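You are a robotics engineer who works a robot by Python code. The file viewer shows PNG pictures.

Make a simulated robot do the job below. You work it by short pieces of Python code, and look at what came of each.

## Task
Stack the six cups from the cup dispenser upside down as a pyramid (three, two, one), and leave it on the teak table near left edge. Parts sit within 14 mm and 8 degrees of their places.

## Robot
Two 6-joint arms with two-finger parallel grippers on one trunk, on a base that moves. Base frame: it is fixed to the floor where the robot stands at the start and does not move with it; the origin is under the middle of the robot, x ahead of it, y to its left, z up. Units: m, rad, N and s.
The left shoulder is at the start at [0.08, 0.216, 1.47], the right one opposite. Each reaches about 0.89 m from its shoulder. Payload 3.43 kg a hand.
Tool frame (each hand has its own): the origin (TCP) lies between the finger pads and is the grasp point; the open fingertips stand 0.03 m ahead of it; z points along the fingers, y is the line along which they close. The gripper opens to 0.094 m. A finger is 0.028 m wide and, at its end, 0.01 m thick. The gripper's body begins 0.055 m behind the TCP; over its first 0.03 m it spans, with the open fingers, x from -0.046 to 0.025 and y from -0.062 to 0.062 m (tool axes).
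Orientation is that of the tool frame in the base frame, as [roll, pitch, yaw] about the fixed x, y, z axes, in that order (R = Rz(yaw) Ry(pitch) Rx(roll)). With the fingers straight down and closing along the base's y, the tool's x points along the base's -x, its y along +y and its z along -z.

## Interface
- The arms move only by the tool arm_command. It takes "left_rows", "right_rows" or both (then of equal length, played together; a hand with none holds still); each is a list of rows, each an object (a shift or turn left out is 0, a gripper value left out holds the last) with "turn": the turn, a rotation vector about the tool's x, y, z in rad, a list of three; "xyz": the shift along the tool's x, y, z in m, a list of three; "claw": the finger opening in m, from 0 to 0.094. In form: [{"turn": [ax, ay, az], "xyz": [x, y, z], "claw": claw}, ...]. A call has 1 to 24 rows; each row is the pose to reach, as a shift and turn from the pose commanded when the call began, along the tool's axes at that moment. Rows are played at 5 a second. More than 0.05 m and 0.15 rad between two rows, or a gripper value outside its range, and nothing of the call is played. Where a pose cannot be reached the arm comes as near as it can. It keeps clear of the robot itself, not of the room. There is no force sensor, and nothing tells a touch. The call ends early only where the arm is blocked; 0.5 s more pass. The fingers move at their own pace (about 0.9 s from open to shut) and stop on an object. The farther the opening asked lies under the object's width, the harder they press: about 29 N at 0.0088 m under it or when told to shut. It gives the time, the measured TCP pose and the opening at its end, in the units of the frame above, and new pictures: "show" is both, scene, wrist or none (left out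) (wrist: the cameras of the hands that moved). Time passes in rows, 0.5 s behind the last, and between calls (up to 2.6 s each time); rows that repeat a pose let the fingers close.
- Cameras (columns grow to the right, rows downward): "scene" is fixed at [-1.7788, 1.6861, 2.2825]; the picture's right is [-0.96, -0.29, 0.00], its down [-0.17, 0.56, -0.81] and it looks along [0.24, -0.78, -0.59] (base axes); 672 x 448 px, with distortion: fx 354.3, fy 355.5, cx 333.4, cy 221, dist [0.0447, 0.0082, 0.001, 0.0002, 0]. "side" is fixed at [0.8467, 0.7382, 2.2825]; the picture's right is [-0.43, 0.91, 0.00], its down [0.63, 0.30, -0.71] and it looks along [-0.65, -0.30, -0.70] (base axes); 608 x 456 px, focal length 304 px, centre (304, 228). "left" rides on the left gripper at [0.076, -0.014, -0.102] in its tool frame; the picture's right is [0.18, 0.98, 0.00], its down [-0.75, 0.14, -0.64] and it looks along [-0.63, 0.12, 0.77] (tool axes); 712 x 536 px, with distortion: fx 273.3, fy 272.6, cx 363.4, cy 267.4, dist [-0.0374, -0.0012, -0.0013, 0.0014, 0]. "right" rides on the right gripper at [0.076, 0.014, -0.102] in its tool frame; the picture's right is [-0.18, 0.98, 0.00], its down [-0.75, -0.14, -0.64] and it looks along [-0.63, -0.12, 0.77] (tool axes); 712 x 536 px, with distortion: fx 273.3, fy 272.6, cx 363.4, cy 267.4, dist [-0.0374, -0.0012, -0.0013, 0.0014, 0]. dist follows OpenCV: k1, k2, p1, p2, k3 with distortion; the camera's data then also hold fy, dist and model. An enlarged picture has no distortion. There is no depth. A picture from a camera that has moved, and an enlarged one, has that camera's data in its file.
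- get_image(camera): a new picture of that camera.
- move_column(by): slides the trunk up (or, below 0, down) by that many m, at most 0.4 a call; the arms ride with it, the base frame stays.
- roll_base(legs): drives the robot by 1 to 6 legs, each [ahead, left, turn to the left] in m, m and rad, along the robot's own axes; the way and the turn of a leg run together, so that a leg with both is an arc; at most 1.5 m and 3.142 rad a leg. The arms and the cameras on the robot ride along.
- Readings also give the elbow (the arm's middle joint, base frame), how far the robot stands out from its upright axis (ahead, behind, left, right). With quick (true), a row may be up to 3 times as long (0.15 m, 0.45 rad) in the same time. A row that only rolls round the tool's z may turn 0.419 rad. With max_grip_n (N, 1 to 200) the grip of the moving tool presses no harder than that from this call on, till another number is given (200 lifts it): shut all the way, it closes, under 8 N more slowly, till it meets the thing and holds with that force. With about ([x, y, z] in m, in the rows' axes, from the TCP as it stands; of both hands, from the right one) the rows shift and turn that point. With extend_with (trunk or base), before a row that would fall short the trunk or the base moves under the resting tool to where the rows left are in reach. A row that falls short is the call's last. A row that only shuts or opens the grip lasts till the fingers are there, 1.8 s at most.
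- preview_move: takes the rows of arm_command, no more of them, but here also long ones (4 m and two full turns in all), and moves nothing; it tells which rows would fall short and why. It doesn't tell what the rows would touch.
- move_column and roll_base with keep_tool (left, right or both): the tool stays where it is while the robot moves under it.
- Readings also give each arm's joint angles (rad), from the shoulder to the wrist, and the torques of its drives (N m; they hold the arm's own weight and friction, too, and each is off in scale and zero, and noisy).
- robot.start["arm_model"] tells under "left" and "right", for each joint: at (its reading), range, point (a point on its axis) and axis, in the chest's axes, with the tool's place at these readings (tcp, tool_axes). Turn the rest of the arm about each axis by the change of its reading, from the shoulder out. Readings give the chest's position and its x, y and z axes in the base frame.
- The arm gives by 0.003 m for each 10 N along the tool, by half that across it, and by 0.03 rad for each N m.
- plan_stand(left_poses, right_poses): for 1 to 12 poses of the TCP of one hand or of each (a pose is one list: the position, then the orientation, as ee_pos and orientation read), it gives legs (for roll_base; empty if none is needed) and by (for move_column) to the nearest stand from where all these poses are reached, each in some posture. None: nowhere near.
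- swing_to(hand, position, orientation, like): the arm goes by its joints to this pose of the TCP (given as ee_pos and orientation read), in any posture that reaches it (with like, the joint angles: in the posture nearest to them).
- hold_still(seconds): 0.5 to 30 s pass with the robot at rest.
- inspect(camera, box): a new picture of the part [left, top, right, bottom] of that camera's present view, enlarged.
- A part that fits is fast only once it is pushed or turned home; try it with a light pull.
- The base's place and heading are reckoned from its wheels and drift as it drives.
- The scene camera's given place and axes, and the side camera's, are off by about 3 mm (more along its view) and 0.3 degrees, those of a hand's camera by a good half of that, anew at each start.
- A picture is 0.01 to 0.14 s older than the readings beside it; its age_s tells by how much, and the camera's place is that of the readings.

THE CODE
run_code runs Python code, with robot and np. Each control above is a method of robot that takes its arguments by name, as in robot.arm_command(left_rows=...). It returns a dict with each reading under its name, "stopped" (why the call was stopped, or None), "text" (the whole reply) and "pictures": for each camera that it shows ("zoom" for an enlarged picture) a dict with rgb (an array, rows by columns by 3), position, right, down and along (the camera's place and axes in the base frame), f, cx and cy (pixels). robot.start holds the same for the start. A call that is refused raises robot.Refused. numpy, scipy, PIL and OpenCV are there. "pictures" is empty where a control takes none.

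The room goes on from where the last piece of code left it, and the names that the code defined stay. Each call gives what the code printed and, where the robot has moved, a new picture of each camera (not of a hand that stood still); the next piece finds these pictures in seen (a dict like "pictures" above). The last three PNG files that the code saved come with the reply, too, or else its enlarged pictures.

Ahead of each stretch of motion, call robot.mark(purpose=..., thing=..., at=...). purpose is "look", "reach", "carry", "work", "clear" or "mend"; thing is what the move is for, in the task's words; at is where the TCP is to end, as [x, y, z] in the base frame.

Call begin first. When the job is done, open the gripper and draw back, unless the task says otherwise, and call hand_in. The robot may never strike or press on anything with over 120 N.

Request:
begin()

```text
The code runs in /workdir/runs/start0.
clock: 0.0
left_ee_pos: [0.503, 0.2108, 1.0076]
left_orientation: [-3.141, 0.0, 3.141]
left_width: 0.0939
left_joint angles: [-0.01, 0.22, 0.0, 1.749, 0.0, -1.969, 0.01]
left_joint torques: [0.3, 12.34, 0.6, 6.4, 0.04, 0.01, -0.05]
left_elbow: [0.192, 0.2157, 1.124]
right_ee_pos: [0.2772, -0.1557, 1.0077]
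right_orientation: [3.141, 0.0, -3.141]
right_width: 0.094
right_joint angles: [-0.293, -0.375, 0.0, 2.36, 0.0, -1.984, 0.295]
right_joint torques: [0.38, 2.12, -0.21, 6.93, 0.04, -0.04, -0.02]
right_elbow: [-0.0131, -0.2465, 1.1196]
trunk travel left (down, up): [-0.801, 0.039]
robot x, y, heading: [-0.0011, -0.0011, 0.002]
stands out: [0.549, 0.332, 0.305, 0.307]
chest position: [0.0005, 0.0003, 1.4694]
chest axes: [[1.0, 0.0, -0.0002], [0.0, 1.0, 0.0], [0.0002, 0.0, 1.0]]
at 0 s; pictures: scene, right, left, side
```

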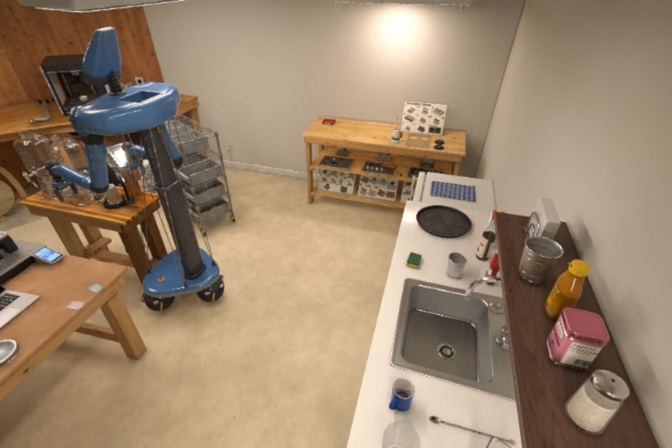

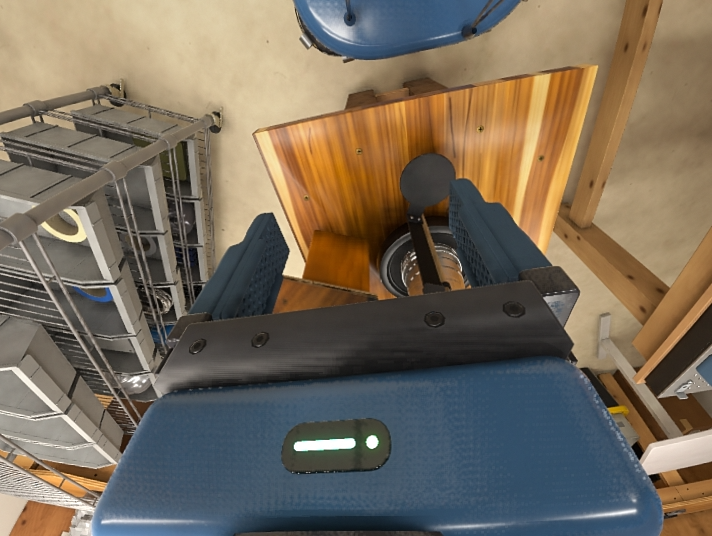

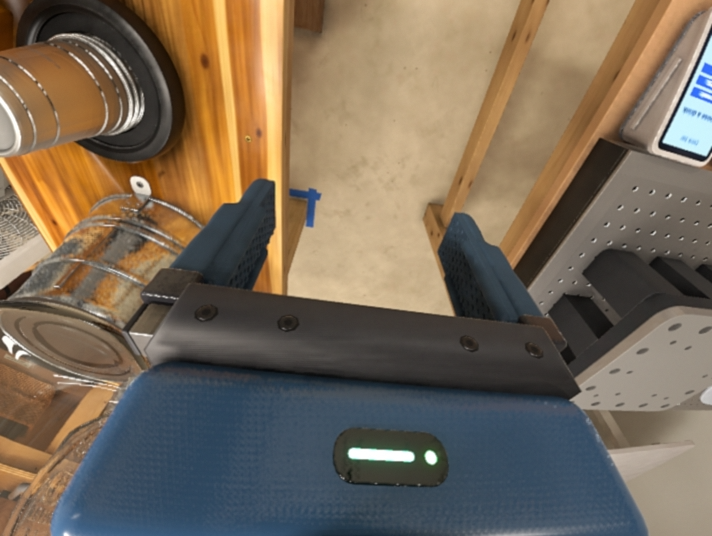

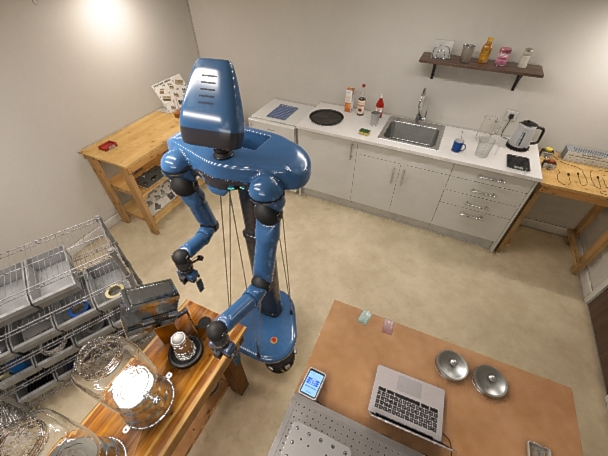

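```python
import json
print({k:v for k,v in robot.start.items() if k not in('pictures',)})
from PIL import Image
def sv(p,n): Image.fromarray(p['rgb']).save(n)
r=robot.inspect(camera='side',box=[90,260,270,395]); sv(r['pictures']['zoom'],'a.png'); zs=r['pictures']['zoom']
print({k:v for k,v in zs.items() if k!='rgb'}, zs['rgb'].shape)
r=robot.inspect(camera='scene',box=[10,120,190,240]); sv(r['pictures']['zoom'],'b.png'); zc=r['pictures']['zoom']
print({k:v for k,v in zc.items() if k!='rgb'})
```

```text
{'stopped': None, 'text': 'clock: 0.0\nleft_ee_pos: [0.503, 0.2108, 1.0076]\nleft_orientation: [-3.141, 0.0, 3.141]\nleft_width: 0.0939\nleft_joint angles: [-0.01, 0.22, 0.0, 1.749, 0.0, -1.969, 0.01]\nleft_joint torques: [0.3, 12.34, 0.6, 6.4, 0.04, 0.01, -0.05]\nleft_elbow: [0.192, 0.2157, 1.124]\nright_ee_pos: [0.2772, -0.1557, 1.0077]\nright_orientation: [3.141, 0.0, -3.141]\nright_width: 0.094\nright_joint angles: [-0.293, -0.375, 0.0, 2.36, 0.0, -1.984, 0.295]\nright_joint torques: [0.38, 2.12, -0.21, 6.93, 0.04, -0.04, -0.02]\nright_elbow: [-0.0131, -0.2465, 1.1196]\ntrunk travel left (down, up): [-0.801, 0.039]\nrobot x, y, heading: [-0.0011, -0.0011, 0.002]\nstands out: [0.549, 0.332, 0.305, 0.307]\nchest position: [0.0005, 0.0003, 1.4694]\nchest axes: [[1.0, 0.0, -0.0002], [0.0, 1.0, 0.0], [0.0002, 0.0, 1.0]]', 'clock': 0.0, 'left_ee_pos': [0.503, 0.2108, 1.0076], 'left_orientation': [-3.141, 0.0, 3.141], 'left_width': 0.0939, 'left_joint angles': [-0.01, 0.22, 0.0, 1.749, 0.0, -1.969, 0.01], 'left_joint torques': [0.3, 12.34, 0.6, 6.4, 0.04, 0.01, -0.05], 'left_elbow': [0.192, 0.2157, 1.124], 'right_ee_pos': [0.2772, -0.1557, 1.0077], 'right_orientation': [3.141, 0.0, -3.141], 'right_width': 0.094, 'right_joint angles': [-0.293, -0.375, 0.0, 2.36, 0.0, -1.984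, 0.295], 'right_joint torques': [0.38, 2.12, -0.21, 6.93, 0.04, -0.04, -0.02], 'right_elbow': [-0.0131, -0.2465, 1.1196], 'trunk travel left (down, up)': [-0.801, 0.039], 'robot x, y, heading': [-0.0011, -0.0011, 0.002], 'stands out': [0.549, 0.332, 0.305, 0.307], 'chest position': [0.0005, 0.0003, 1.4694], 'chest axes': [[1.0, 0.0, -0.0002], [0.0, 1.0, 0.0], [0.0002, 0.0, 1.0]], 'arm_model': {'left': {'at': [-0.00977, 0.22009, 0.0, 1.74812, 0.0, -1.96803, 0.00977], 'range': [[-1.8675, 1.8675], [-1.15192, 2.16421], [0.0, 0.0], [0.03491, 2.56563], [-2.86234, 2.86234], [-2.00713, 2.00713], [-3.00197, 3.00197]], 'point': [[0.0798, 0.2156, 0.1021], [0.0798, 0.2156, 0.0002], [0.1035, 0.2154, -0.1059], [0.1951, 0.2145, -0.3454], [0.3031, 0.2134, -0.3402], [0.5022, 0.2115, -0.2566], [0.5022, 0.2115, -0.3266]], 'axis': [[-0.0002, 0.0, 1.0], [-0.0098, -1.0, 0.0], [0.0, 0.0, 0.0], [-0.0098, -1.0, 0.0], [-0.922, 0.009, -0.3871], [-0.0098, -1.0, -0.0001], [-0.0003, 0.0, 1.0]], 'slides': [False, False, False, False, False, False, False], 'tcp': [0.5022, 0.2115, -0.4616], 'tool_axes': [[-1.0, 0.0, -0.0003], [0.0, 1.0, 0.0], [0.0003, 0.0, -1.0]]}, 'right': {'at': [-0.29374, -0.37525, 0.0, 2.36021, 0.00052, -1.98479, 0.29426], 'range': [[-1.8675, 1.8675], [-1.15192, 2.16421], [0.0, 0.0], [0.03491, 2.56563], [-2.86234, 2.86234], [-2.00713, 2.00713], [-3.00197, 3.00197]], 'point': [[0.0798, -0.2156, 0.1021], [0.0798, -0.2156, 0.0002], [0.0416, -0.2272, -0.1009], [-0.0144, -0.2441, -0.3506], [0.0889, -0.2129, -0.3435], [0.2781, -0.1556, -0.2566], [0.2781, -0.1556, -0.3266]], 'axis': [[0.0002, 0.0, -1.0], [0.2896, -0.9572, 0.0], [0.0, 0.0, 0.0], [0.2896, -0.9572, 0.0], [0.8762, 0.2651, 0.4025], [0.2898, -0.9571, -0.0004], [0.0002, 0.0005, -1.0]], 'slides': [False, False, False, False, False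, False, False], 'tcp': [0.2782, -0.1555, -0.4616], 'tool_axes': [[-1.0, 0.0003, -0.0002], [0.0003, 1.0, 0.0005], [0.0002, 0.0005, -1.0]]}}}
{'position': array([0.8467, 0.7382, 2.2825]), 'right': array([-0.4255,  0.905 ,  0.    ]), 'down': array([ 0.6344,  0.2983, -0.7131]), 'along': array([-0.6454, -0.3034, -0.701 ]), 'f': 1028.2, 'cx': 722.8, 'cy': -108.1, 'age_s': 0.107} (456, 608, 3)
{'position': array([-1.7788,  1.6861,  2.2825]), 'right': array([-0.957, -0.29 ,  0.   ]), 'down': array([-0.1698,  0.5603, -0.8107]), 'along': array([ 0.2351, -0.7759, -0.5854]), 'f': 1340.0, 'cx': 1192.9, 'cy': 377.1, 'age_s': 0.09}
at 0 s; pictures: a.png, b.png
```

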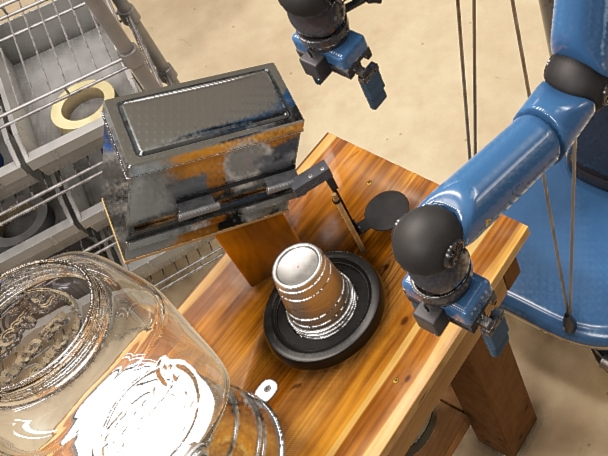

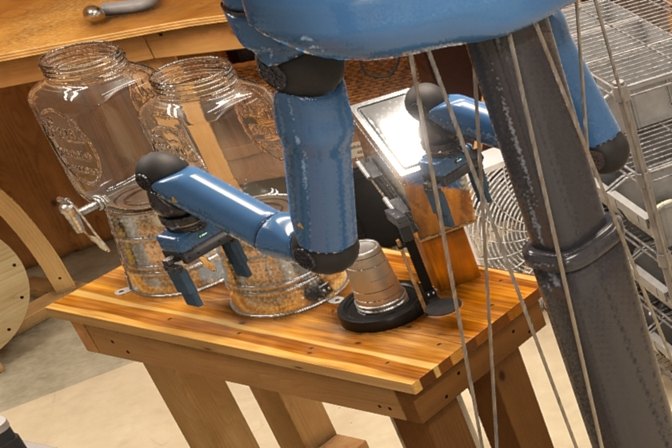

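```python
r=robot.inspect(camera='side',box=[145,300,235,380]); sv(r['pictures']['zoom'],'a.png'); zs2=r['pictures']['zoom']
r=robot.inspect(camera='scene',box=[85,160,165,220]); sv(r['pictures']['zoom'],'b.png'); zc2=r['pictures']['zoom']
r=robot.inspect(camera='left',box=[0,0,300,226]); sv(r['pictures']['zoom'],'c.png'); zl=r['pictures']['zoom']
for z in (zs2,zc2,zl): print({k:v for k,v in z.items() if k!='rgb'}, z['rgb'].shape)
print({k:{a:b for a,b in v.items() if a!='rgb'} for k,v in robot.start['pictures'].items()})
```

```text
{'position': array([0.8467, 0.7382, 2.2825]), 'right': array([-0.4255,  0.905 ,  0.    ]), 'down': array([ 0.6344,  0.2983, -0.7131]), 'along': array([-0.6454, -0.3034, -0.701 ]), 'f': 1735.0, 'cx': 953.8, 'cy': -410.4, 'age_s': 0.107} (456, 608, 3)
{'position': array([-1.7788,  1.6861,  2.2825]), 'right': array([-0.957, -0.29 ,  0.   ]), 'down': array([-0.1698,  0.5603, -0.8107]), 'along': array([ 0.2351, -0.7759, -0.5854]), 'f': 2681.8, 'cx': 1885.9, 'cy': 455.7, 'age_s': 0.09} (448, 672, 3)
{'position': array([0.4264, 0.1977, 1.1109]), 'right': array([-0.1819,  0.9833, -0.0017]), 'down': array([0.7538, 0.1405, 0.6419]), 'along': array([ 0.6314,  0.1155, -0.7667]), 'f': 519.2, 'cx': 832.7, 'cy': 613.2, 'age_s': 0.03} (539, 712, 3)
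{'scene': {'position': array([-1.7788,  1.6861,  2.2825]), 'right': array([-0.957, -0.29 ,  0.   ]), 'down': array([-0.1698,  0.5603, -0.8107]), 'along': array([ 0.2351, -0.7759, -0.5854]), 'f': 354.3, 'cx': 333.4, 'cy': 221.0, 'fy': 355.5, 'dist': array([0.0447, 0.0082, 0.001 , 0.0002, 0.    ]), 'model': 'radial', 'age_s': 0.09}, 'right': {'position': array([ 0.2028, -0.1407,  1.1114]), 'right': array([0.1846, 0.9829, 0.0011]), 'down': array([ 0.7536, -0.1422,  0.6417]), 'along': array([ 0.6308, -0.1177, -0.7669]), 'f': 273.3, 'cx': 363.4, 'cy': 267.4, 'fy': 272.6, 'dist': array([-0.0374, -0.0012, -0.0013,  0.0014,  0.    ]), 'model': 'radial', 'age_s': 0.021}, 'left': {'position': array([0.4264, 0.1977, 1.1109]), 'right': array([-0.1819,  0.9833, -0.0017]), 'down': array([0.7538, 0.1405, 0.6419]), 'along': array([ 0.6314,  0.1155, -0.7667]), 'f': 273.3, 'cx': 363.4, 'cy': 267.4, 'fy': 272.6, 'dist': array([-0.0374, -0.0012, -0.0013,  0.0014,  0.    ]), 'model': 'radial', 'age_s': 0.03}, 'side': {'position': array([0.8467, 0.7382, 2.2825]), 'right': array([-0.4255,  0.905 ,  0.    ]), 'down': array([ 0.6344,  0.2983, -0.7131]), 'along': array([-0.6454, -0.3034, -0.701 ]), 'f': 304.4, 'cx': 304.0, 'cy': 228.0, 'age_s': 0.107}}
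at 0 s; pictures: a.png, b.png, c.png
```

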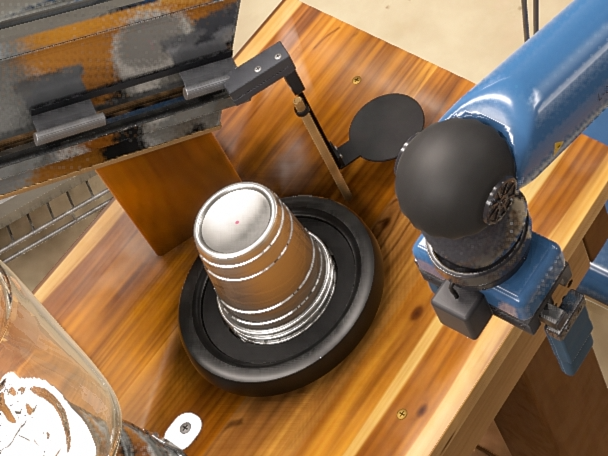

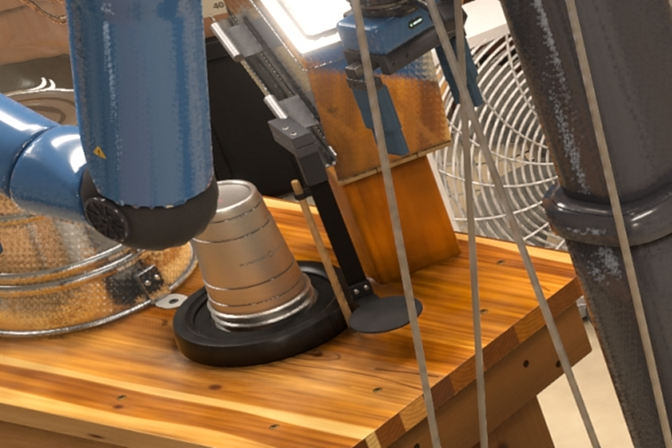

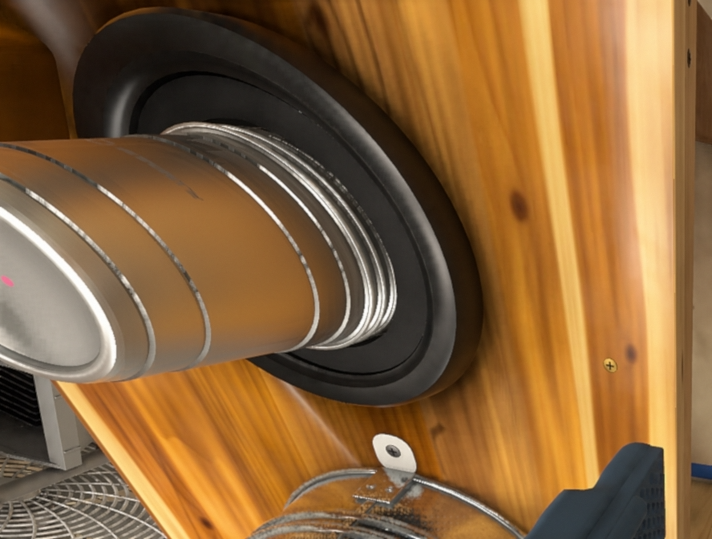

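```python
import cv2
S=robot.start['pictures']
def ray(p,u,v):
    f=p['f'];fy=p.get('fy',f)
    if 'dist' in p and p['dist'] is not None:
        K=np.array([[f,0,p['cx']],[0,fy,p['cy']],[0,0,1.]])
        x,y=cv2.undistortPoints(np.array([[[u,v]]],float),K,np.array(p['dist'],float))[0,0]
    else: x,y=(u-p['cx'])/f,(v-p['cy'])/fy
    d=np.array(p['along'])+x*np.array(p['right'])+y*np.array(p['down'])
    return np.array(p['position'],float),d/np.linalg.norm(d)
def tri(*obs):
    A=np.zeros((3,3));b=np.zeros(3);rs=[ray(*o) for o in obs]
    for o,d in rs:
        M=np.eye(3)-np.outer(d,d);A+=M;b+=M@o
    X=np.linalg.solve(A,b)
    return X.round(4),[round(float(np.linalg.norm(np.cross(X-o,d))),4) for o,d in rs]
def onz(p,u,v,z):
    o,d=ray(p,u,v);return (o+d*(z-o[2])/d[2]).round(4)
def proj(p,X):
    X=np.atleast_2d(X)-np.array(p['position'])
    c=np.stack([X@p['right'],X@p['down'],X@p['along']],1)
    f=p['f'];fy=p.get('fy',f)
    K=np.array([[f,0,p['cx']],[0,fy,p['cy']],[0,0,1.]])
    dist=np.array(p['dist'],float) if 'dist' in p and p['dist'] is not None else np.zeros(5)
    return cv2.projectPoints(c,np.zeros(3),np.zeros(3),K,dist)[0][:,0]
print('screw near left mid',tri((zs2,402,413),(zl,610,366),(S['left'],247,139)))
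print('lug',tri((zs2,185,428),(zl,393,451),(zc2,174,300)))
print('cup top',tri((zs2,237,222),(zl,6,280)))
print('corner near right',tri((zs,328,133),(S['right'],253,133),(zc,535,277)))
print('corner near left',tri((zs,529,227),(S['right'],598,65),(zc,418,385)))
print('screw',tri((zs2,357,79),(S['right'],359,151)))
r=robot.inspect(camera='side',box=[0,290,260,456]); sv(r['pictures']['zoom'],'a.png'); zs3=r['pictures']['zoom']
r=robot.inspect(camera='right',box=[230,40,620,330]); sv(r['pictures']['zoom'],'b.png'); zr=r['pictures']['zoom']
r=robot.inspect(camera='scene',box=[15,165,125,240]); sv(r['pictures']['zoom'],'c.png'); zc3=r['pictures']['zoom']
```

```text
screw near left mid (array([0.5407, 0.0763, 0.7597]), [0.0029, 0.0009, 0.0021])
lug (array([ 0.6273, -0.072 ,  0.7669]), [0.0024, 0.0051, 0.0047])
cup top (array([ 0.5044, -0.079 ,  0.9003]), [0.0007, 0.0007])
corner near right (array([ 0.2686, -0.2644,  0.7809]), [0.0027, 0.0174, 0.0176])
corner near left (array([0.2616, 0.1164, 0.7494]), [0.0047, 0.0047, 0.0033])
screw (array([ 0.3055, -0.1636,  0.7532]), [0.0027, 0.0027])
at 0 s; pictures: a.png, b.png, c.png
```

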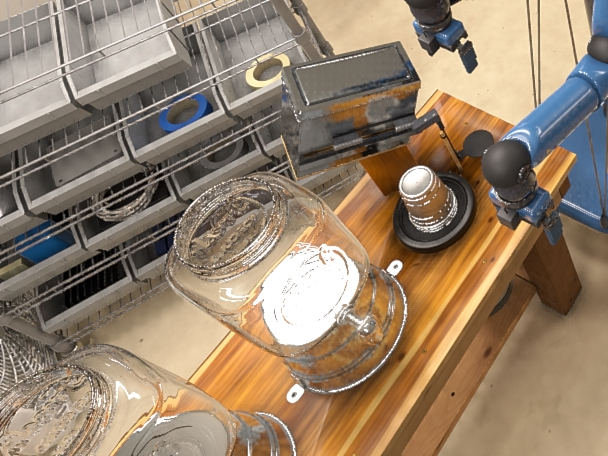

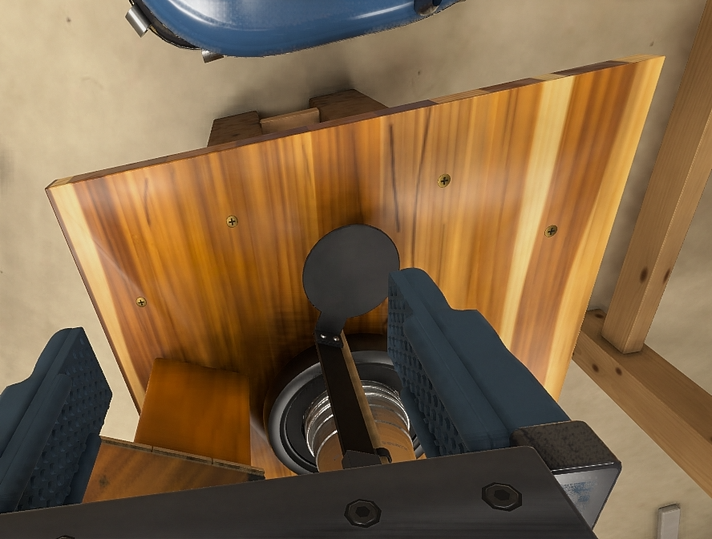

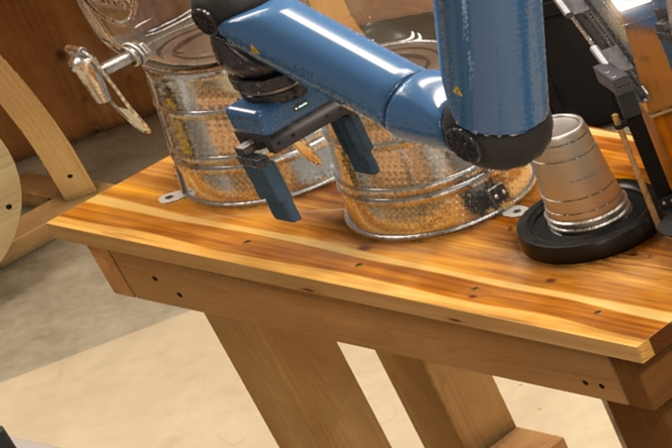

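```python
from PIL import ImageDraw
def ortho(p,z,x0=0.2,x1=1.0,y0=-0.35,y1=0.2,s=1000):
    xs=np.arange(x1,x0,-1/s);ys=np.arange(y1,y0,-1/s)
    X,Y=np.meshgrid(xs,ys,indexing='ij')
    P=np.stack([X.ravel(),Y.ravel(),np.full(X.size,z)],1)
    uv=proj(p,P).reshape(X.shape+(2,)).astype(np.float32)
    im=cv2.remap(p['rgb'],uv[...,0],uv[...,1],cv2.INTER_LINEAR)
    im=Image.fromarray(im);d=ImageDraw.Draw(im)
    for x in np.arange(np.ceil(x0*10)/10,x1,0.1):
        d.line([(0,(x1-x)*s),(im.width,(x1-x)*s)],fill=(0,255,255));d.text((2,(x1-x)*s),'%.1f'%x,fill=(0,255,0))
    for y in np.arange(np.ceil(y0*10)/10,y1,0.1):
        d.line([((y1-y)*s,0),((y1-y)*s,im.height)],fill=(0,255,255));d.text(((y1-y)*s+2,2),'%.1f'%y,fill=(0,255,0))
    return im
def hcat(ims):
    W=sum(i.width for i in ims);H=max(i.height for i in ims);o=Image.new('RGB',(W,H));x=0
    for i in ims:o.paste(i,(x,0));x+=i.width
    return o
hcat([ortho(zs3,0.757),ortho(zs,0.757)]).save('a.png')
hcat([ortho(S['left'],0.757),ortho(S['right'],0.757)]).save('b.png')
hcat([ortho(zc,0.757),ortho(zc3,0.757)]).save('c.png')
```

```text
at 0 s; pictures: a.png, b.png, c.png
```

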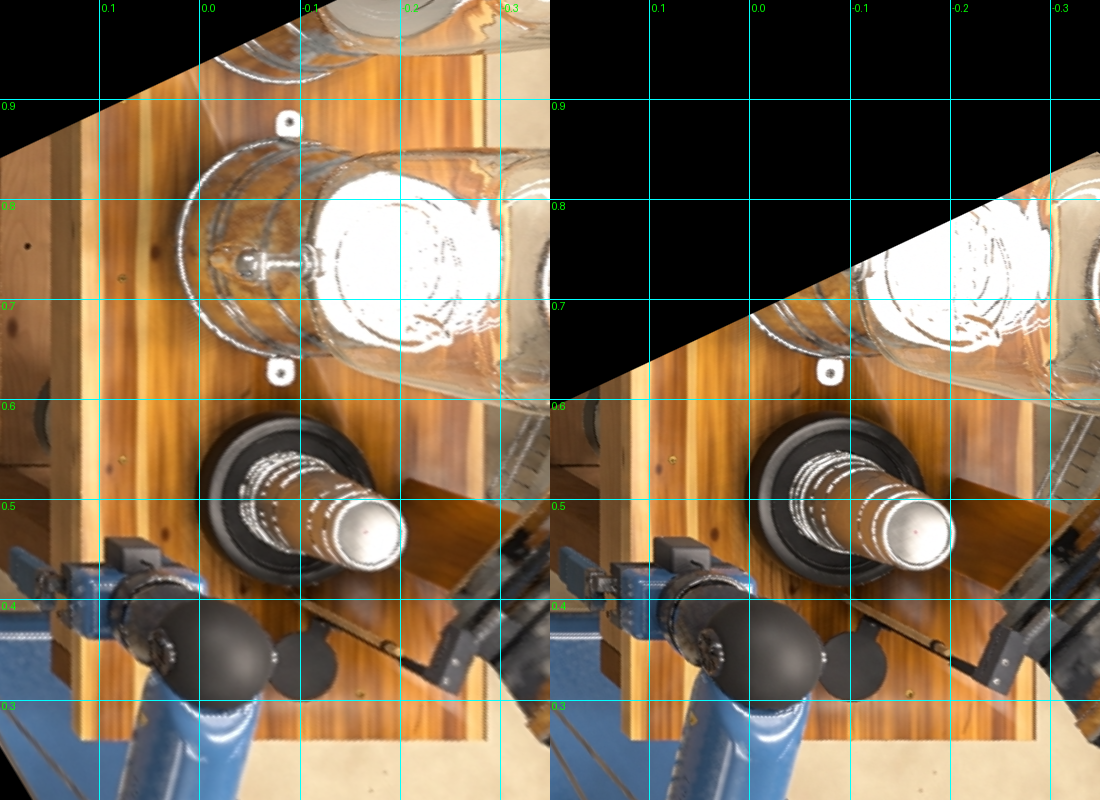

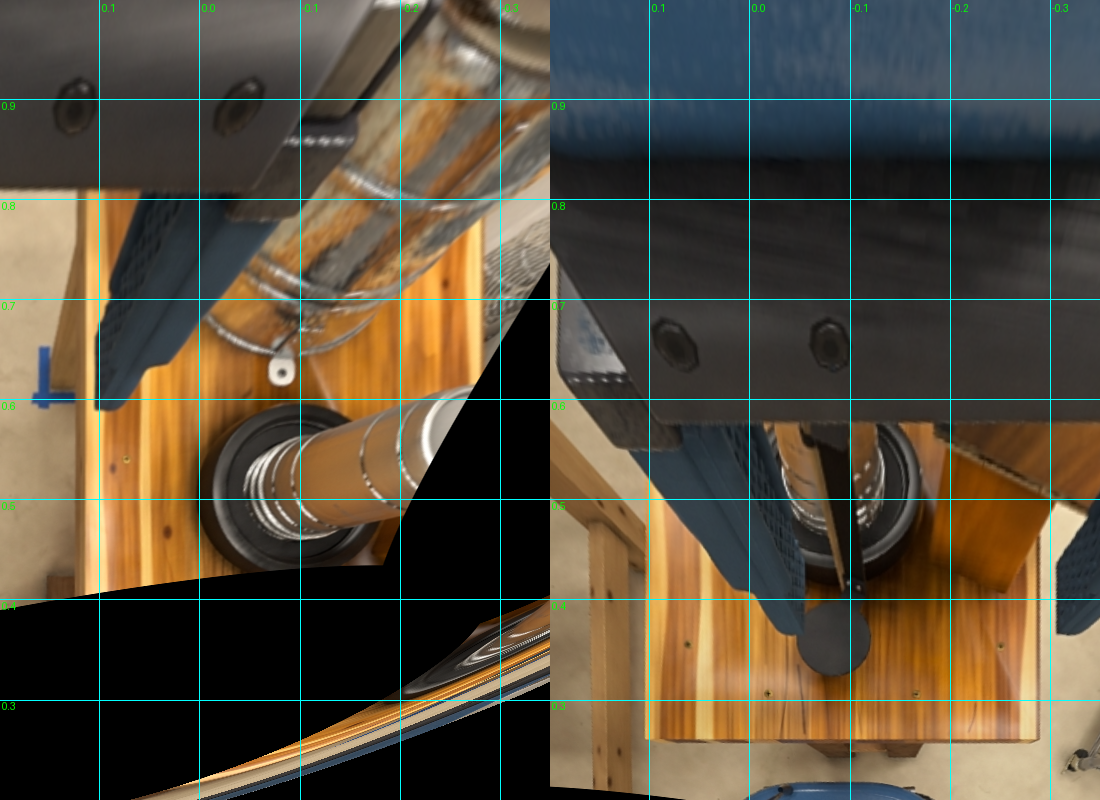

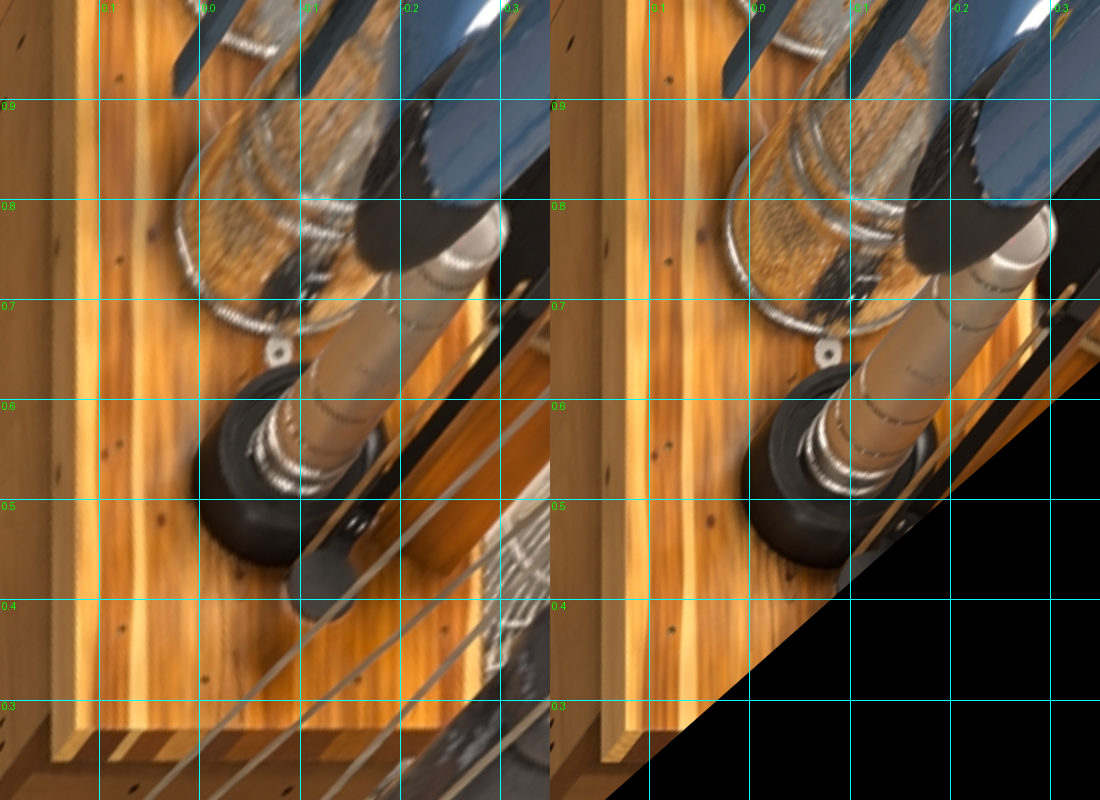

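```python
# rough positions (on z=.757 in each camera's ortho)
rough={'side':{'A':(0.540,0.077),'C':(0.307,-0.161),'E':(0.721,0.077),'L1':(0.626,-0.081),'L2':(0.877,-0.089)},
'left':{'A':(0.540,0.073),'L1':(0.626,-0.082)},
'right':{'B':(0.355,0.062),'C':(0.307,-0.166),'D':(0.307,-0.018),'F':(0.354,-0.251)},
'scene':{'A':(0.555,0.080),'B':(0.371,0.077),'C':(0.321,-0.158),'D':(0.320,-0.006),'E':(0.738,0.080),'F':(0.370,-0.245),'L1':(0.646,-0.079)}}
tiles=[];Z={}
for cam,pts in rough.items():
    for n,(x,y) in pts.items():
        u,v=proj(S[cam],[x,y,0.757])[0]
        h=S[cam]['rgb'].shape[0];w=S[cam]['rgb'].shape[1]
        bw=w/6/2;bh=h/6/2
        l=min(max(u-bw,0),w-2*bw);t=min(max(v-bh,0),h-2*bh)
        z=robot.inspect(camera=cam,box=[int(l),int(t),int(l+2*bw),int(t+2*bh)])['pictures']['zoom']
        Z[cam,n]=z
        im=ortho(z,0.757,x-0.015,x+0.015,y-0.015,y+0.015,s=6000)
        d=ImageDraw.Draw(im);d.text((2,160),cam+n,fill=(255,255,255));d.line([(90,0),(90,70)],fill=(0,255,0));d.line([(0,90),(70,90)],fill=(0,255,0))
        tiles.append(im.crop((0,0,180,180)))
o=Image.new('RGB',(180*6,180*3))
for i,t in enumerate(tiles):o.paste(t,(180*(i%6),180*(i//6)))
o.save('a.png')
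```

```text
at 0 s; pictures: a.png
```

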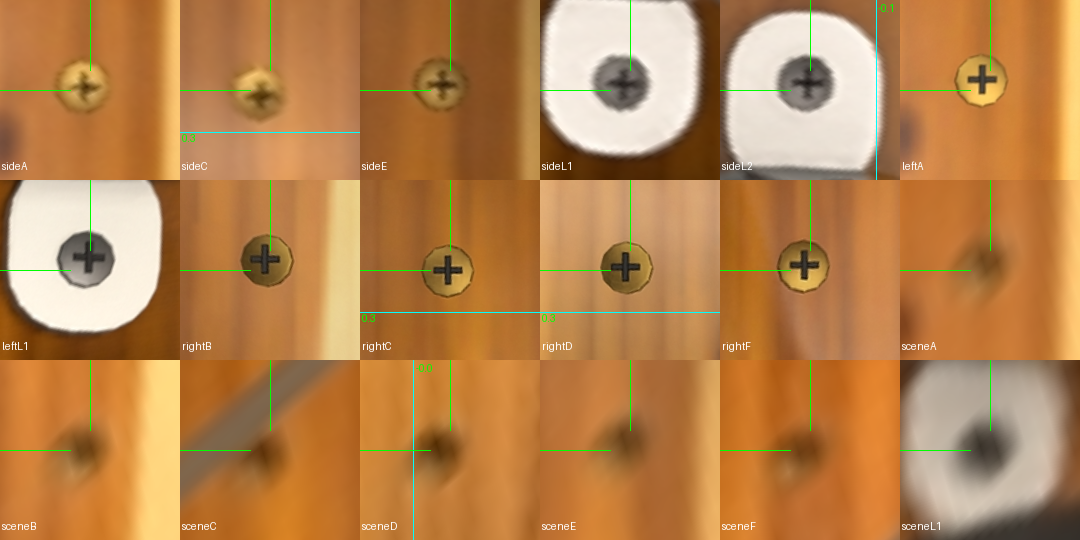

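```python
from scipy.optimize import least_squares
from scipy.spatial.transform import Rotation as Rot
px=[(83,86),(79,94),(81,84),(82,83),(85,83),(81,80),(86,79),(87,80),(88,90),(86,87),(83,86),(81,88),(79,94),(80,94),(77,94),(80,88),(78,96),(84,90)]
obs=[];i=0
for cam,pts in rough.items():
    for n,(x,y) in pts.items():
        u,v=px[i];i+=1
        P=np.array([x+(90-v)/6000,y+(90-u)/6000,0.757])
        d=P-S[cam]['position'];obs.append((cam,n,d/np.linalg.norm(d)))
names=['A','B','C','D','E','F','L1','L2'];cams=['side','left','right','scene']
init={'A':(0.540,0.077),'B':(0.355,0.07),'C':(0.307,-0.161),'D':(0.307,-0.018),'E':(0.721,0.077),'F':(0.354,-0.251),'L1':(0.626,-0.081),'L2':(0.877,-0.089)}
def res(v):
    z=v[0];P={n:np.array([v[1+2*i],v[2+2*i],z+(0.003 if n[0]=='L' else 0)]) for i,n in enumerate(names)}
    C={c:v[17+6*i:23+6*i] for i,c in enumerate(cams)}
    r=[]
    for c,n,d in obs:
        dd=Rot.from_rotvec(C[c][3:]).apply(d);o=S[c]['position']+C[c][:3]
        r+=list(np.cross(P[n]-o,dd)/(0.0003 if c!='scene' else 0.0008))
    for c in cams:
        k=1 if c in('side','scene') else 0.6
        r+=list(C[c][:3]/(0.003*k))+list(C[c][3:]/(np.radians(0.3)*k*0.7))
    return np.array(r)
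v0=np.r_[0.75,np.ravel([init[n] for n in names]),np.zeros(24)]
s=least_squares(res,v0,x_scale=0.001)
cov=np.linalg.inv(s.jac.T@s.jac)
print(s.cost,s.x[0],np.sqrt(cov[0,0]))
for i,n in enumerate(names):print(n,s.x[1+2*i:3+2*i].round(4))
CE={c:s.x[17+6*i:23+6*i] for i,c in enumerate(cams)}
for c in cams:print(c,CE[c][:3].round(4),np.degrees(CE[c][3:]).round(2))
def fix(p,c):
    q=dict(p);R=Rot.from_rotvec(CE[c][3:])
    q['position']=p['position']+CE[c][:3]
    for k in('right','down','along'):q[k]=R.apply(p[k])
    return q
```

```text
3.379787198254453 0.7473505427465917 0.00188193747344928
A [0.5453 0.0719]
B [0.3611 0.0687]
C [ 0.3098 -0.1663]
D [ 0.3103 -0.0136]
E [0.7275 0.0718]
F [ 0.3588 -0.253 ]
L1 [ 0.6324 -0.0856]
L2 [ 0.8845 -0.0948]
side [ 0.0009 -0.001  -0.0009] [-0.07 -0.22 -0.03]
left [ 0.0004  0.0005 -0.0001] [ 0.01 -0.01  0.05]
right [-0.0003  0.      0.0008] [ 0.02 -0.   -0.02]
scene [-0.0012 -0.0004 -0.0008] [ 0.01  0.17 -0.21]
at 0 s; pictures: none, as the robot has not moved
```

```python
cl=fix(robot.inspect(camera='left',box=[0,15,200,175])['pictures']['zoom'],'left')
cs=fix(robot.inspect(camera='side',box=[135,310,236,386])['pictures']['zoom'],'side')
cc=fix(robot.inspect(camera='scene',box=[60,155,172,230])['pictures']['zoom'],'scene')
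def up(p,box,k):
    l,t,r,b=box
    q=dict(p);q['rgb']=cv2.resize(p['rgb'][t:b,l:r],None,fx=k,fy=k,interpolation=cv2.INTER_CUBIC)
    q['f']=p['f']*k;q['cx']=(p['cx']-l+0.5)*k-0.5;q['cy']=(p['cy']-t+0.5)*k-0.5
    if 'fy' in p:q['fy']=p['fy']*k
    return q
for z in (cl,cs,cc):print(z['rgb'].shape,z['f'],proj(z,[[0.51,-0.083,0.89],[0.51,-0.083,0.775]]))
cs_=up(cs,(190,110,410,350),4);cc_=up(cc,(240,110,420,290),5)
sv(cl,'a.png');sv(cs_,'b.png');sv(cc_,'c.png')
```

```text
(539, 712, 3) 722.1 [[ 34.49324998 334.36720579]
 [388.82226482 286.23921725]]
(456, 608, 3) 1826.3 [[262.48554413 178.93839813]
 [302.74166595 241.27666991]]
(448, 672, 3) 2144.2 [[290.26798346 193.4775594 ]
 [322.32630011 270.07421189]]
at 0 s; pictures: a.png, b.png, c.png
```

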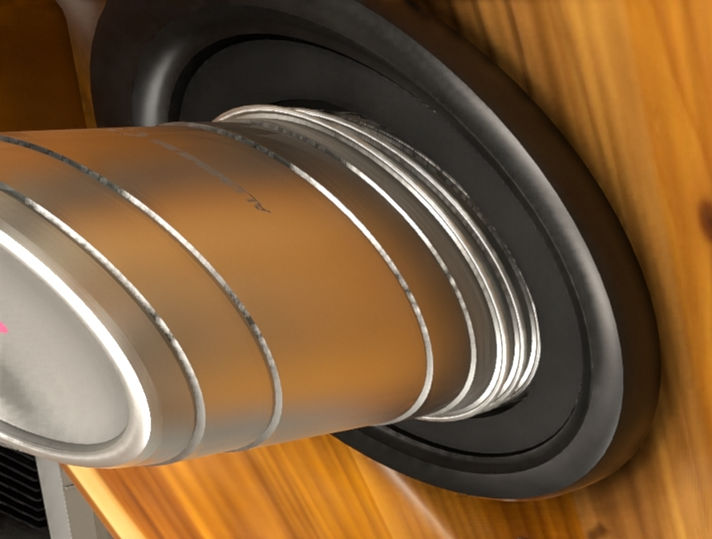

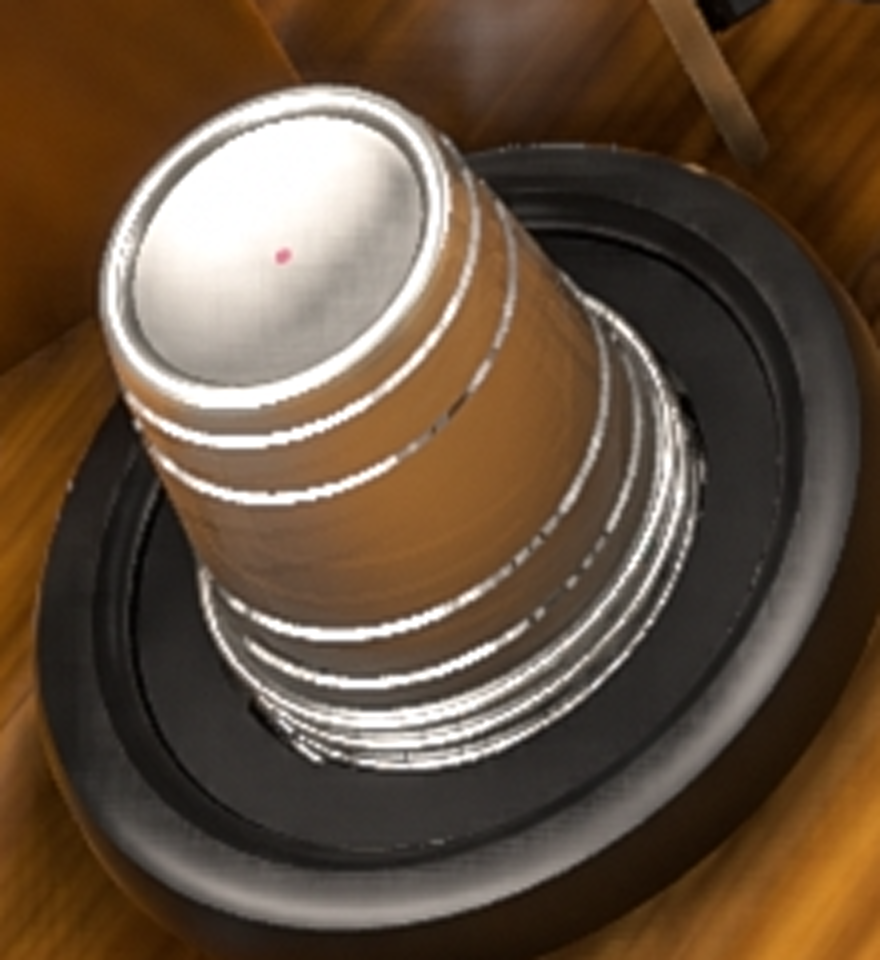

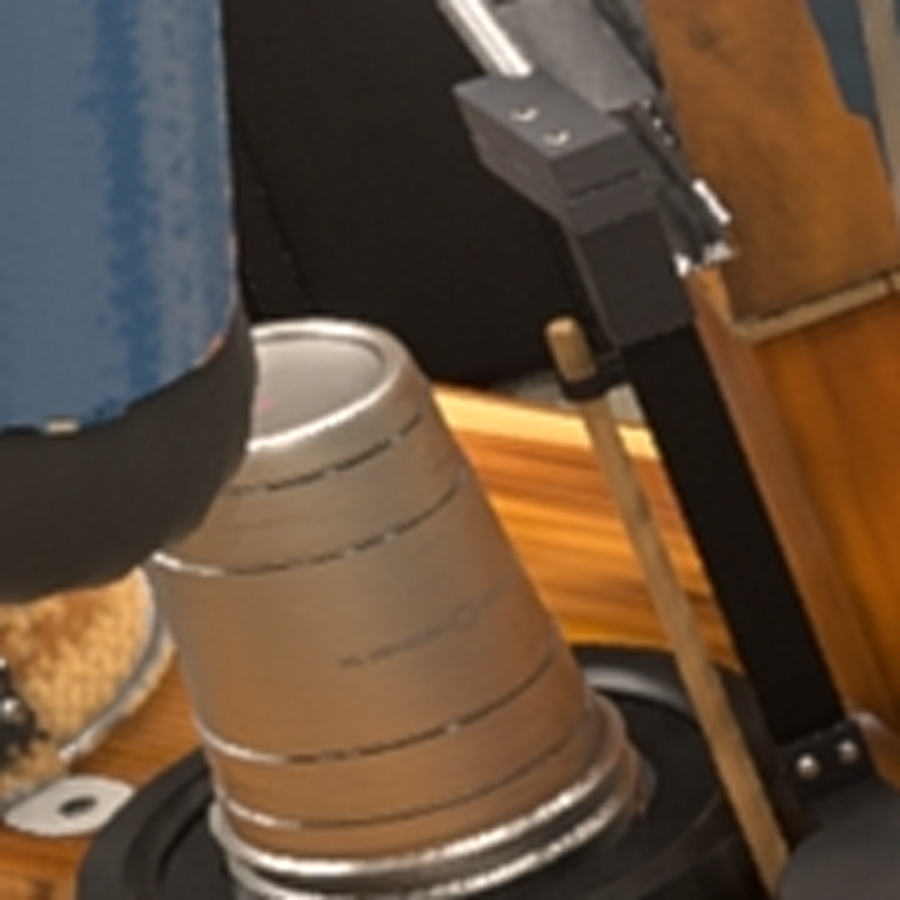

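```python
rings={
'top':[(cs_,[(320,97),(415,140),(440,210),(400,315),(300,385),(230,398),(150,375),(110,300),(130,215),(200,135)]),(cl,[(0,240),(60,280),(110,340),(142,410),(130,450),(90,458),(30,445)]),(cc_,[(320,326),(390,350),(385,395),(300,435),(255,443)])],
'r1':[(cs_,[(135,405),(250,443),(380,390),(450,300),(475,210)]),(cl,[(0,187),(100,260),(170,340),(200,420),(185,458)]),(cc_,[(230,492),(330,470),(420,418)])],
'r2':[(cs_,[(155,460),(270,499),(400,460),(480,380),(515,270)]),(cl,[(0,138),(100,175),(200,260),(260,340),(278,400),(255,445)]),(cc_,[(160,555),(240,572),(380,540),(455,487)])],
'r3':[(cs_,[(225,600),(340,635),(470,595),(570,500),(605,380)]),(cl,[(200,124),(300,172),(380,250),(425,340),(428,390),(400,420)]),(cc_,[(200,730),(290,760),(450,730),(550,660)])],
'r4':[(cs_,[(250,642),(380,685),(520,630),(610,530),(638,420)]),(cl,[(330,155),(400,210),(460,295),(473,350),(455,395)]),(cc_,[(220,800),(310,826),(480,795),(580,715)])],
'rim':[(cs_,[(205,600),(260,685),(380,720),(520,680),(620,580),(672,460),(650,360),(590,300)]),(cl,[(220,118),(260,108),(330,127),(420,195),(480,280),(500,350),(485,395),(430,416)]),(cc_,[(220,830),(330,870),(500,835),(610,760)])]}
def ringres(c,z,r,ob):
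    out=[]
    for p,pts in ob:
        for u,v in pts:
            o,d=ray(p,u,v);X=o+d*(z-o[2])/d[2]
            out.append(np.hypot(*(X[:2]-c))-r)
    return out
for n,ob in rings.items():
    s=least_squares(lambda v:ringres(v[:2],v[2],v[3],ob),[0.51,-0.083,0.85,0.035],x_scale=0.001)
    print(n,s.x.round(4),np.std(s.fun).round(4))
f=lambda v:np.concatenate([ringres(v[:2],v[2+2*i],v[3+2*i],ob) for i,ob in enumerate(rings.values())])
s=least_squares(f,[0.51,-0.083]+[0.85,0.035]*6,x_scale=0.001);print(s.x.round(4),np.std(s.fun))
def circ(c,r,n=90):
    t=np.linspace(0,2*np.pi,n);return np.stack([c[0]+r*np.cos(t),c[1]+r*np.sin(t),np.full(n,c[2])],1)
def over(p,curves,col=(0,255,0)):
    im=Image.fromarray(p['rgb']);d=ImageDraw.Draw(im)
    for c in curves:
        for u,v in proj(p,c):d.ellipse([u-0.8,v-0.8,u+0.8,v+0.8],fill=col)
    return im
cv_=[circ([*s.x[:2],s.x[2+2*i]],s.x[3+2*i]) for i in range(6)]
over(cl,cv_).save('a.png');over(cs_,cv_).save('b.png')
```

```text
top [ 0.508  -0.0864  0.8976  0.0312] 0.0008
r1 [ 0.5092 -0.0998  0.8606  0.0292] 0.0086
r2 [ 0.5082 -0.0864  0.8665  0.0375] 0.0006
r3 [ 0.5082 -0.0868  0.8131  0.0421] 0.0004
r4 [ 0.5083 -0.0855  0.7937  0.0427] 0.0006
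rim [ 0.5077 -0.0867  0.7831  0.0468] 0.0006
[ 0.508  -0.0864  0.8976  0.0312  0.8882  0.0357  0.8665  0.0375  0.8132
  0.042   0.7938  0.0433  0.7831  0.0467] 0.0006504281038244168
at 0 s; pictures: a.png, b.png
```

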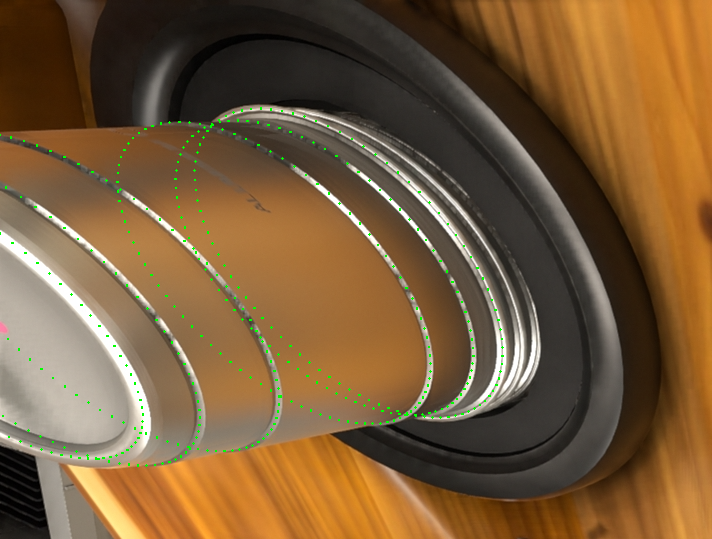

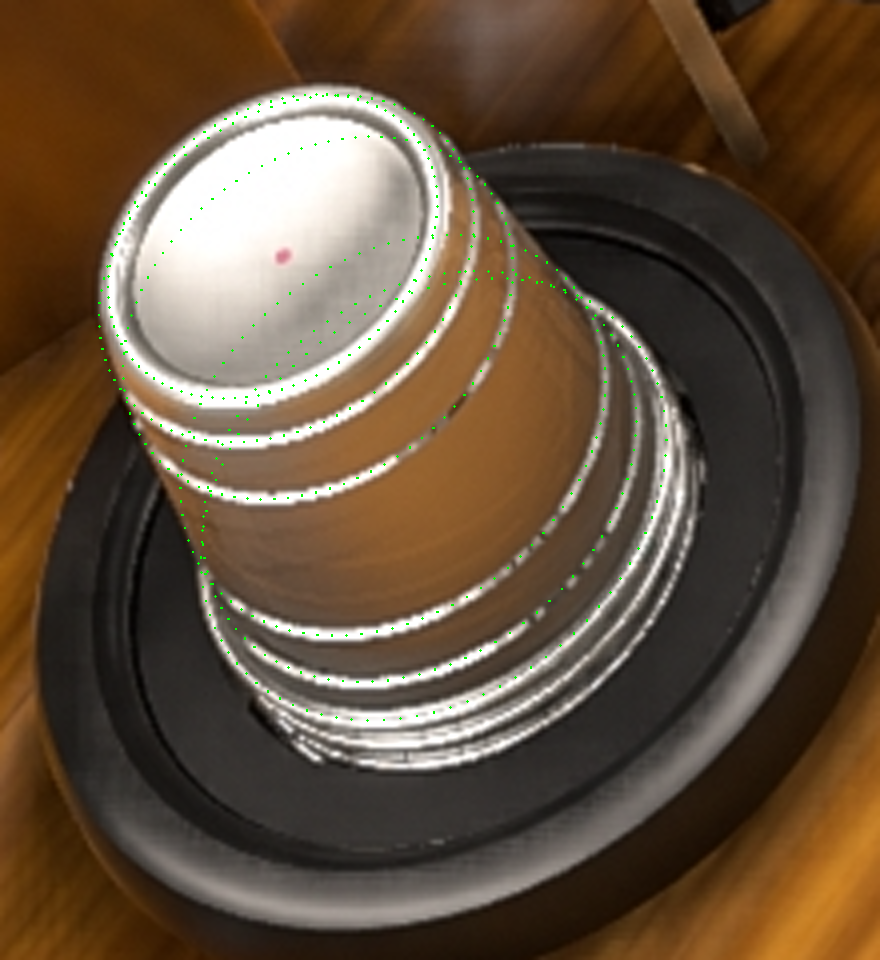

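```python
zs2f=fix(zs2,'side');zsf=fix(zs,'side');zcf=fix(zc,'scene');zc2f=fix(zc2,'scene');zrf=fix(zr,'right')
print('screw1',tri((zs2f,258,69),(cc_,525,113)));print('screw2',tri((zs2f,277,56),(cc_,557,135)))
print('stick top',tri((zs2f,298,100),(cc_,562,325)))
print('paddle',tri((zs2f,387,127),(zc2f,385,313),(zrf,351,272)))
a=fix(robot.inspect(camera='side',box=[110,265,215,345])['pictures']['zoom'],'side')
b=fix(robot.inspect(camera='scene',box=[75,125,187,200])['pictures']['zoom'],'scene')
bs,bc=up(a,(0,0,608,456),2),up(b,(100,0,560,448),2)
sv(bs,'a.png');sv(bc,'b.png')
```

```text
screw1 (array([ 0.4168, -0.1128,  0.977 ]), [0.0007, 0.0007])
screw2 (array([ 0.4007, -0.1061,  0.9772]), [0.0003, 0.0003])
stick top (array([ 0.4092, -0.0938,  0.9279]), [0.0009, 0.0009])
paddle (array([ 0.3492, -0.0869,  0.7856]), [0.0011, 0.0012, 0.0008])
at 0 s; pictures: a.png, b.png
```

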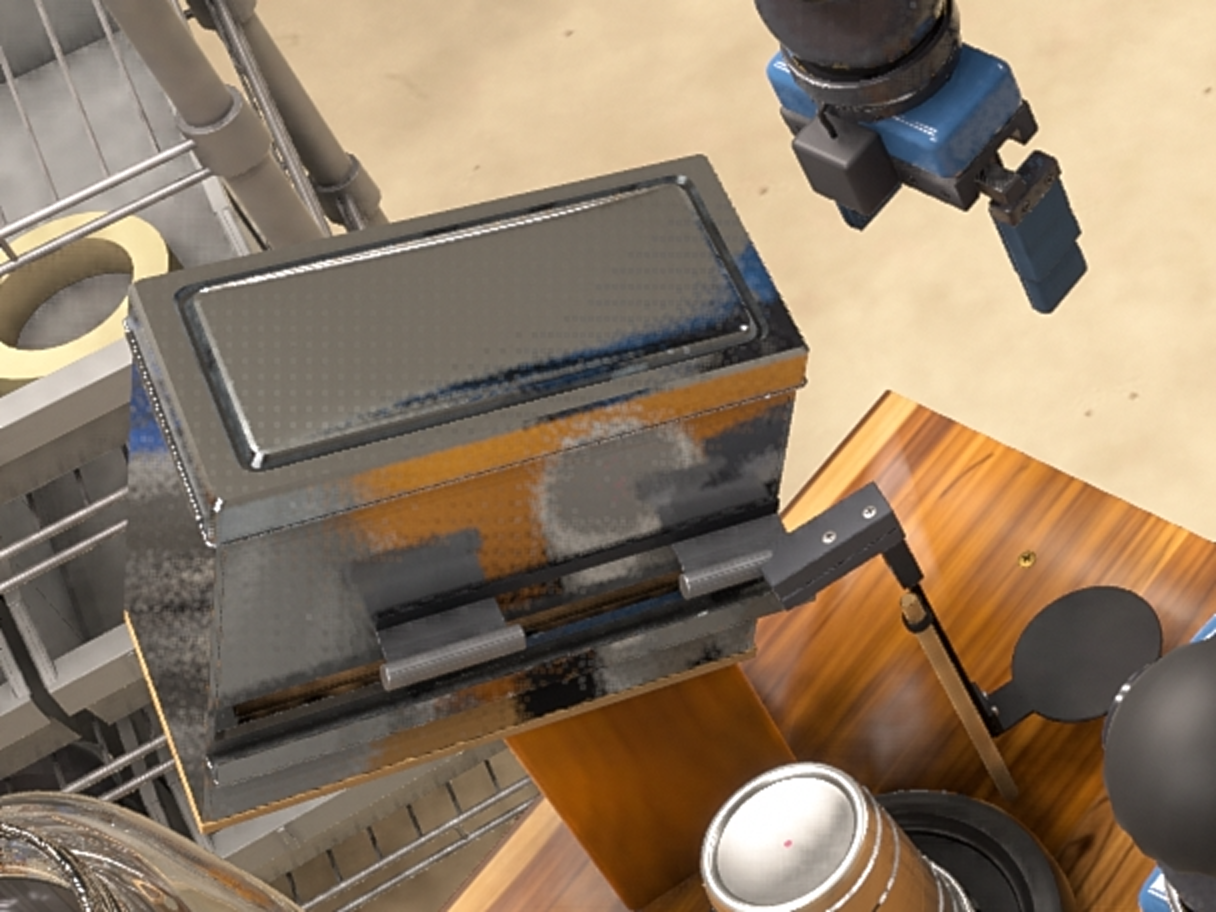

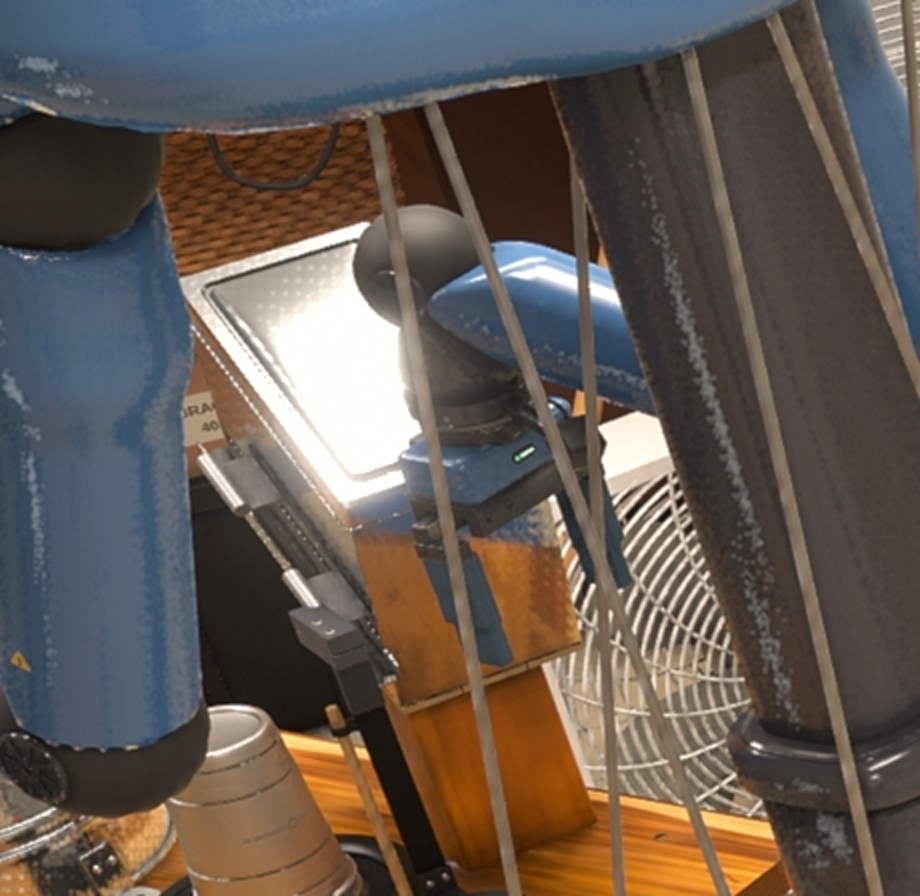

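```python
for n,a,b in [('lid nearleft',(808,350),(343,500)),('lid farleft',(218,505),(182,278)),('lid farright',(130,285),(365,223)),('h1 far',(385,678),(203,455)),('h1 near',(522,635),(243,510)),('h2 far',(685,585),(288,573)),('bot nearleft',(755,655),(402,710)),('block farleft',(783,592),(290,612)),('block nearleft',(897,530),(332,641))]:
    print(n,tri((bs,*a),(bc,*b)))
a=fix(robot.inspect(camera='side',box=[60,325,200,430])['pictures']['zoom'],'side')
b=fix(robot.inspect(camera='scene',box=[10,125,122,200])['pictures']['zoom'],'scene')
js,jc=a,b
cur=[circ([0.758,-0.09,z],r) for z,r in((0.747,0.11),(0.93,0.11),(1.15,0.11),(1.22,0.07))]
over(js,cur).save('a.png');over(jc,cur).save('b.png')
```

```text
lid nearleft (array([ 0.3792, -0.1292,  1.0573]), [0.0024, 0.0024])
lid farleft (array([ 0.5548, -0.2244,  1.1388]), [0.0028, 0.0028])
lid farright (array([ 0.5017, -0.3246,  1.143 ]), [0.0, 0.0])
h1 far (array([ 0.5557, -0.1931,  1.0321]), [0.0014, 0.0014])
h1 near (array([ 0.5141, -0.1726,  1.0104]), [0.0004, 0.0004])
h2 far (array([ 0.4629, -0.1445,  0.9879]), [0.0004, 0.0004])
bot nearleft (array([ 0.4428, -0.1687,  0.8778]), [0.0012, 0.0012])
block farleft (array([ 0.4432, -0.117 ,  0.9753]), [0.0029, 0.0029])
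block nearleft (array([ 0.398 , -0.0986,  0.9702]), [0.0047, 0.0047])
at 0 s; pictures: a.png, b.png
```

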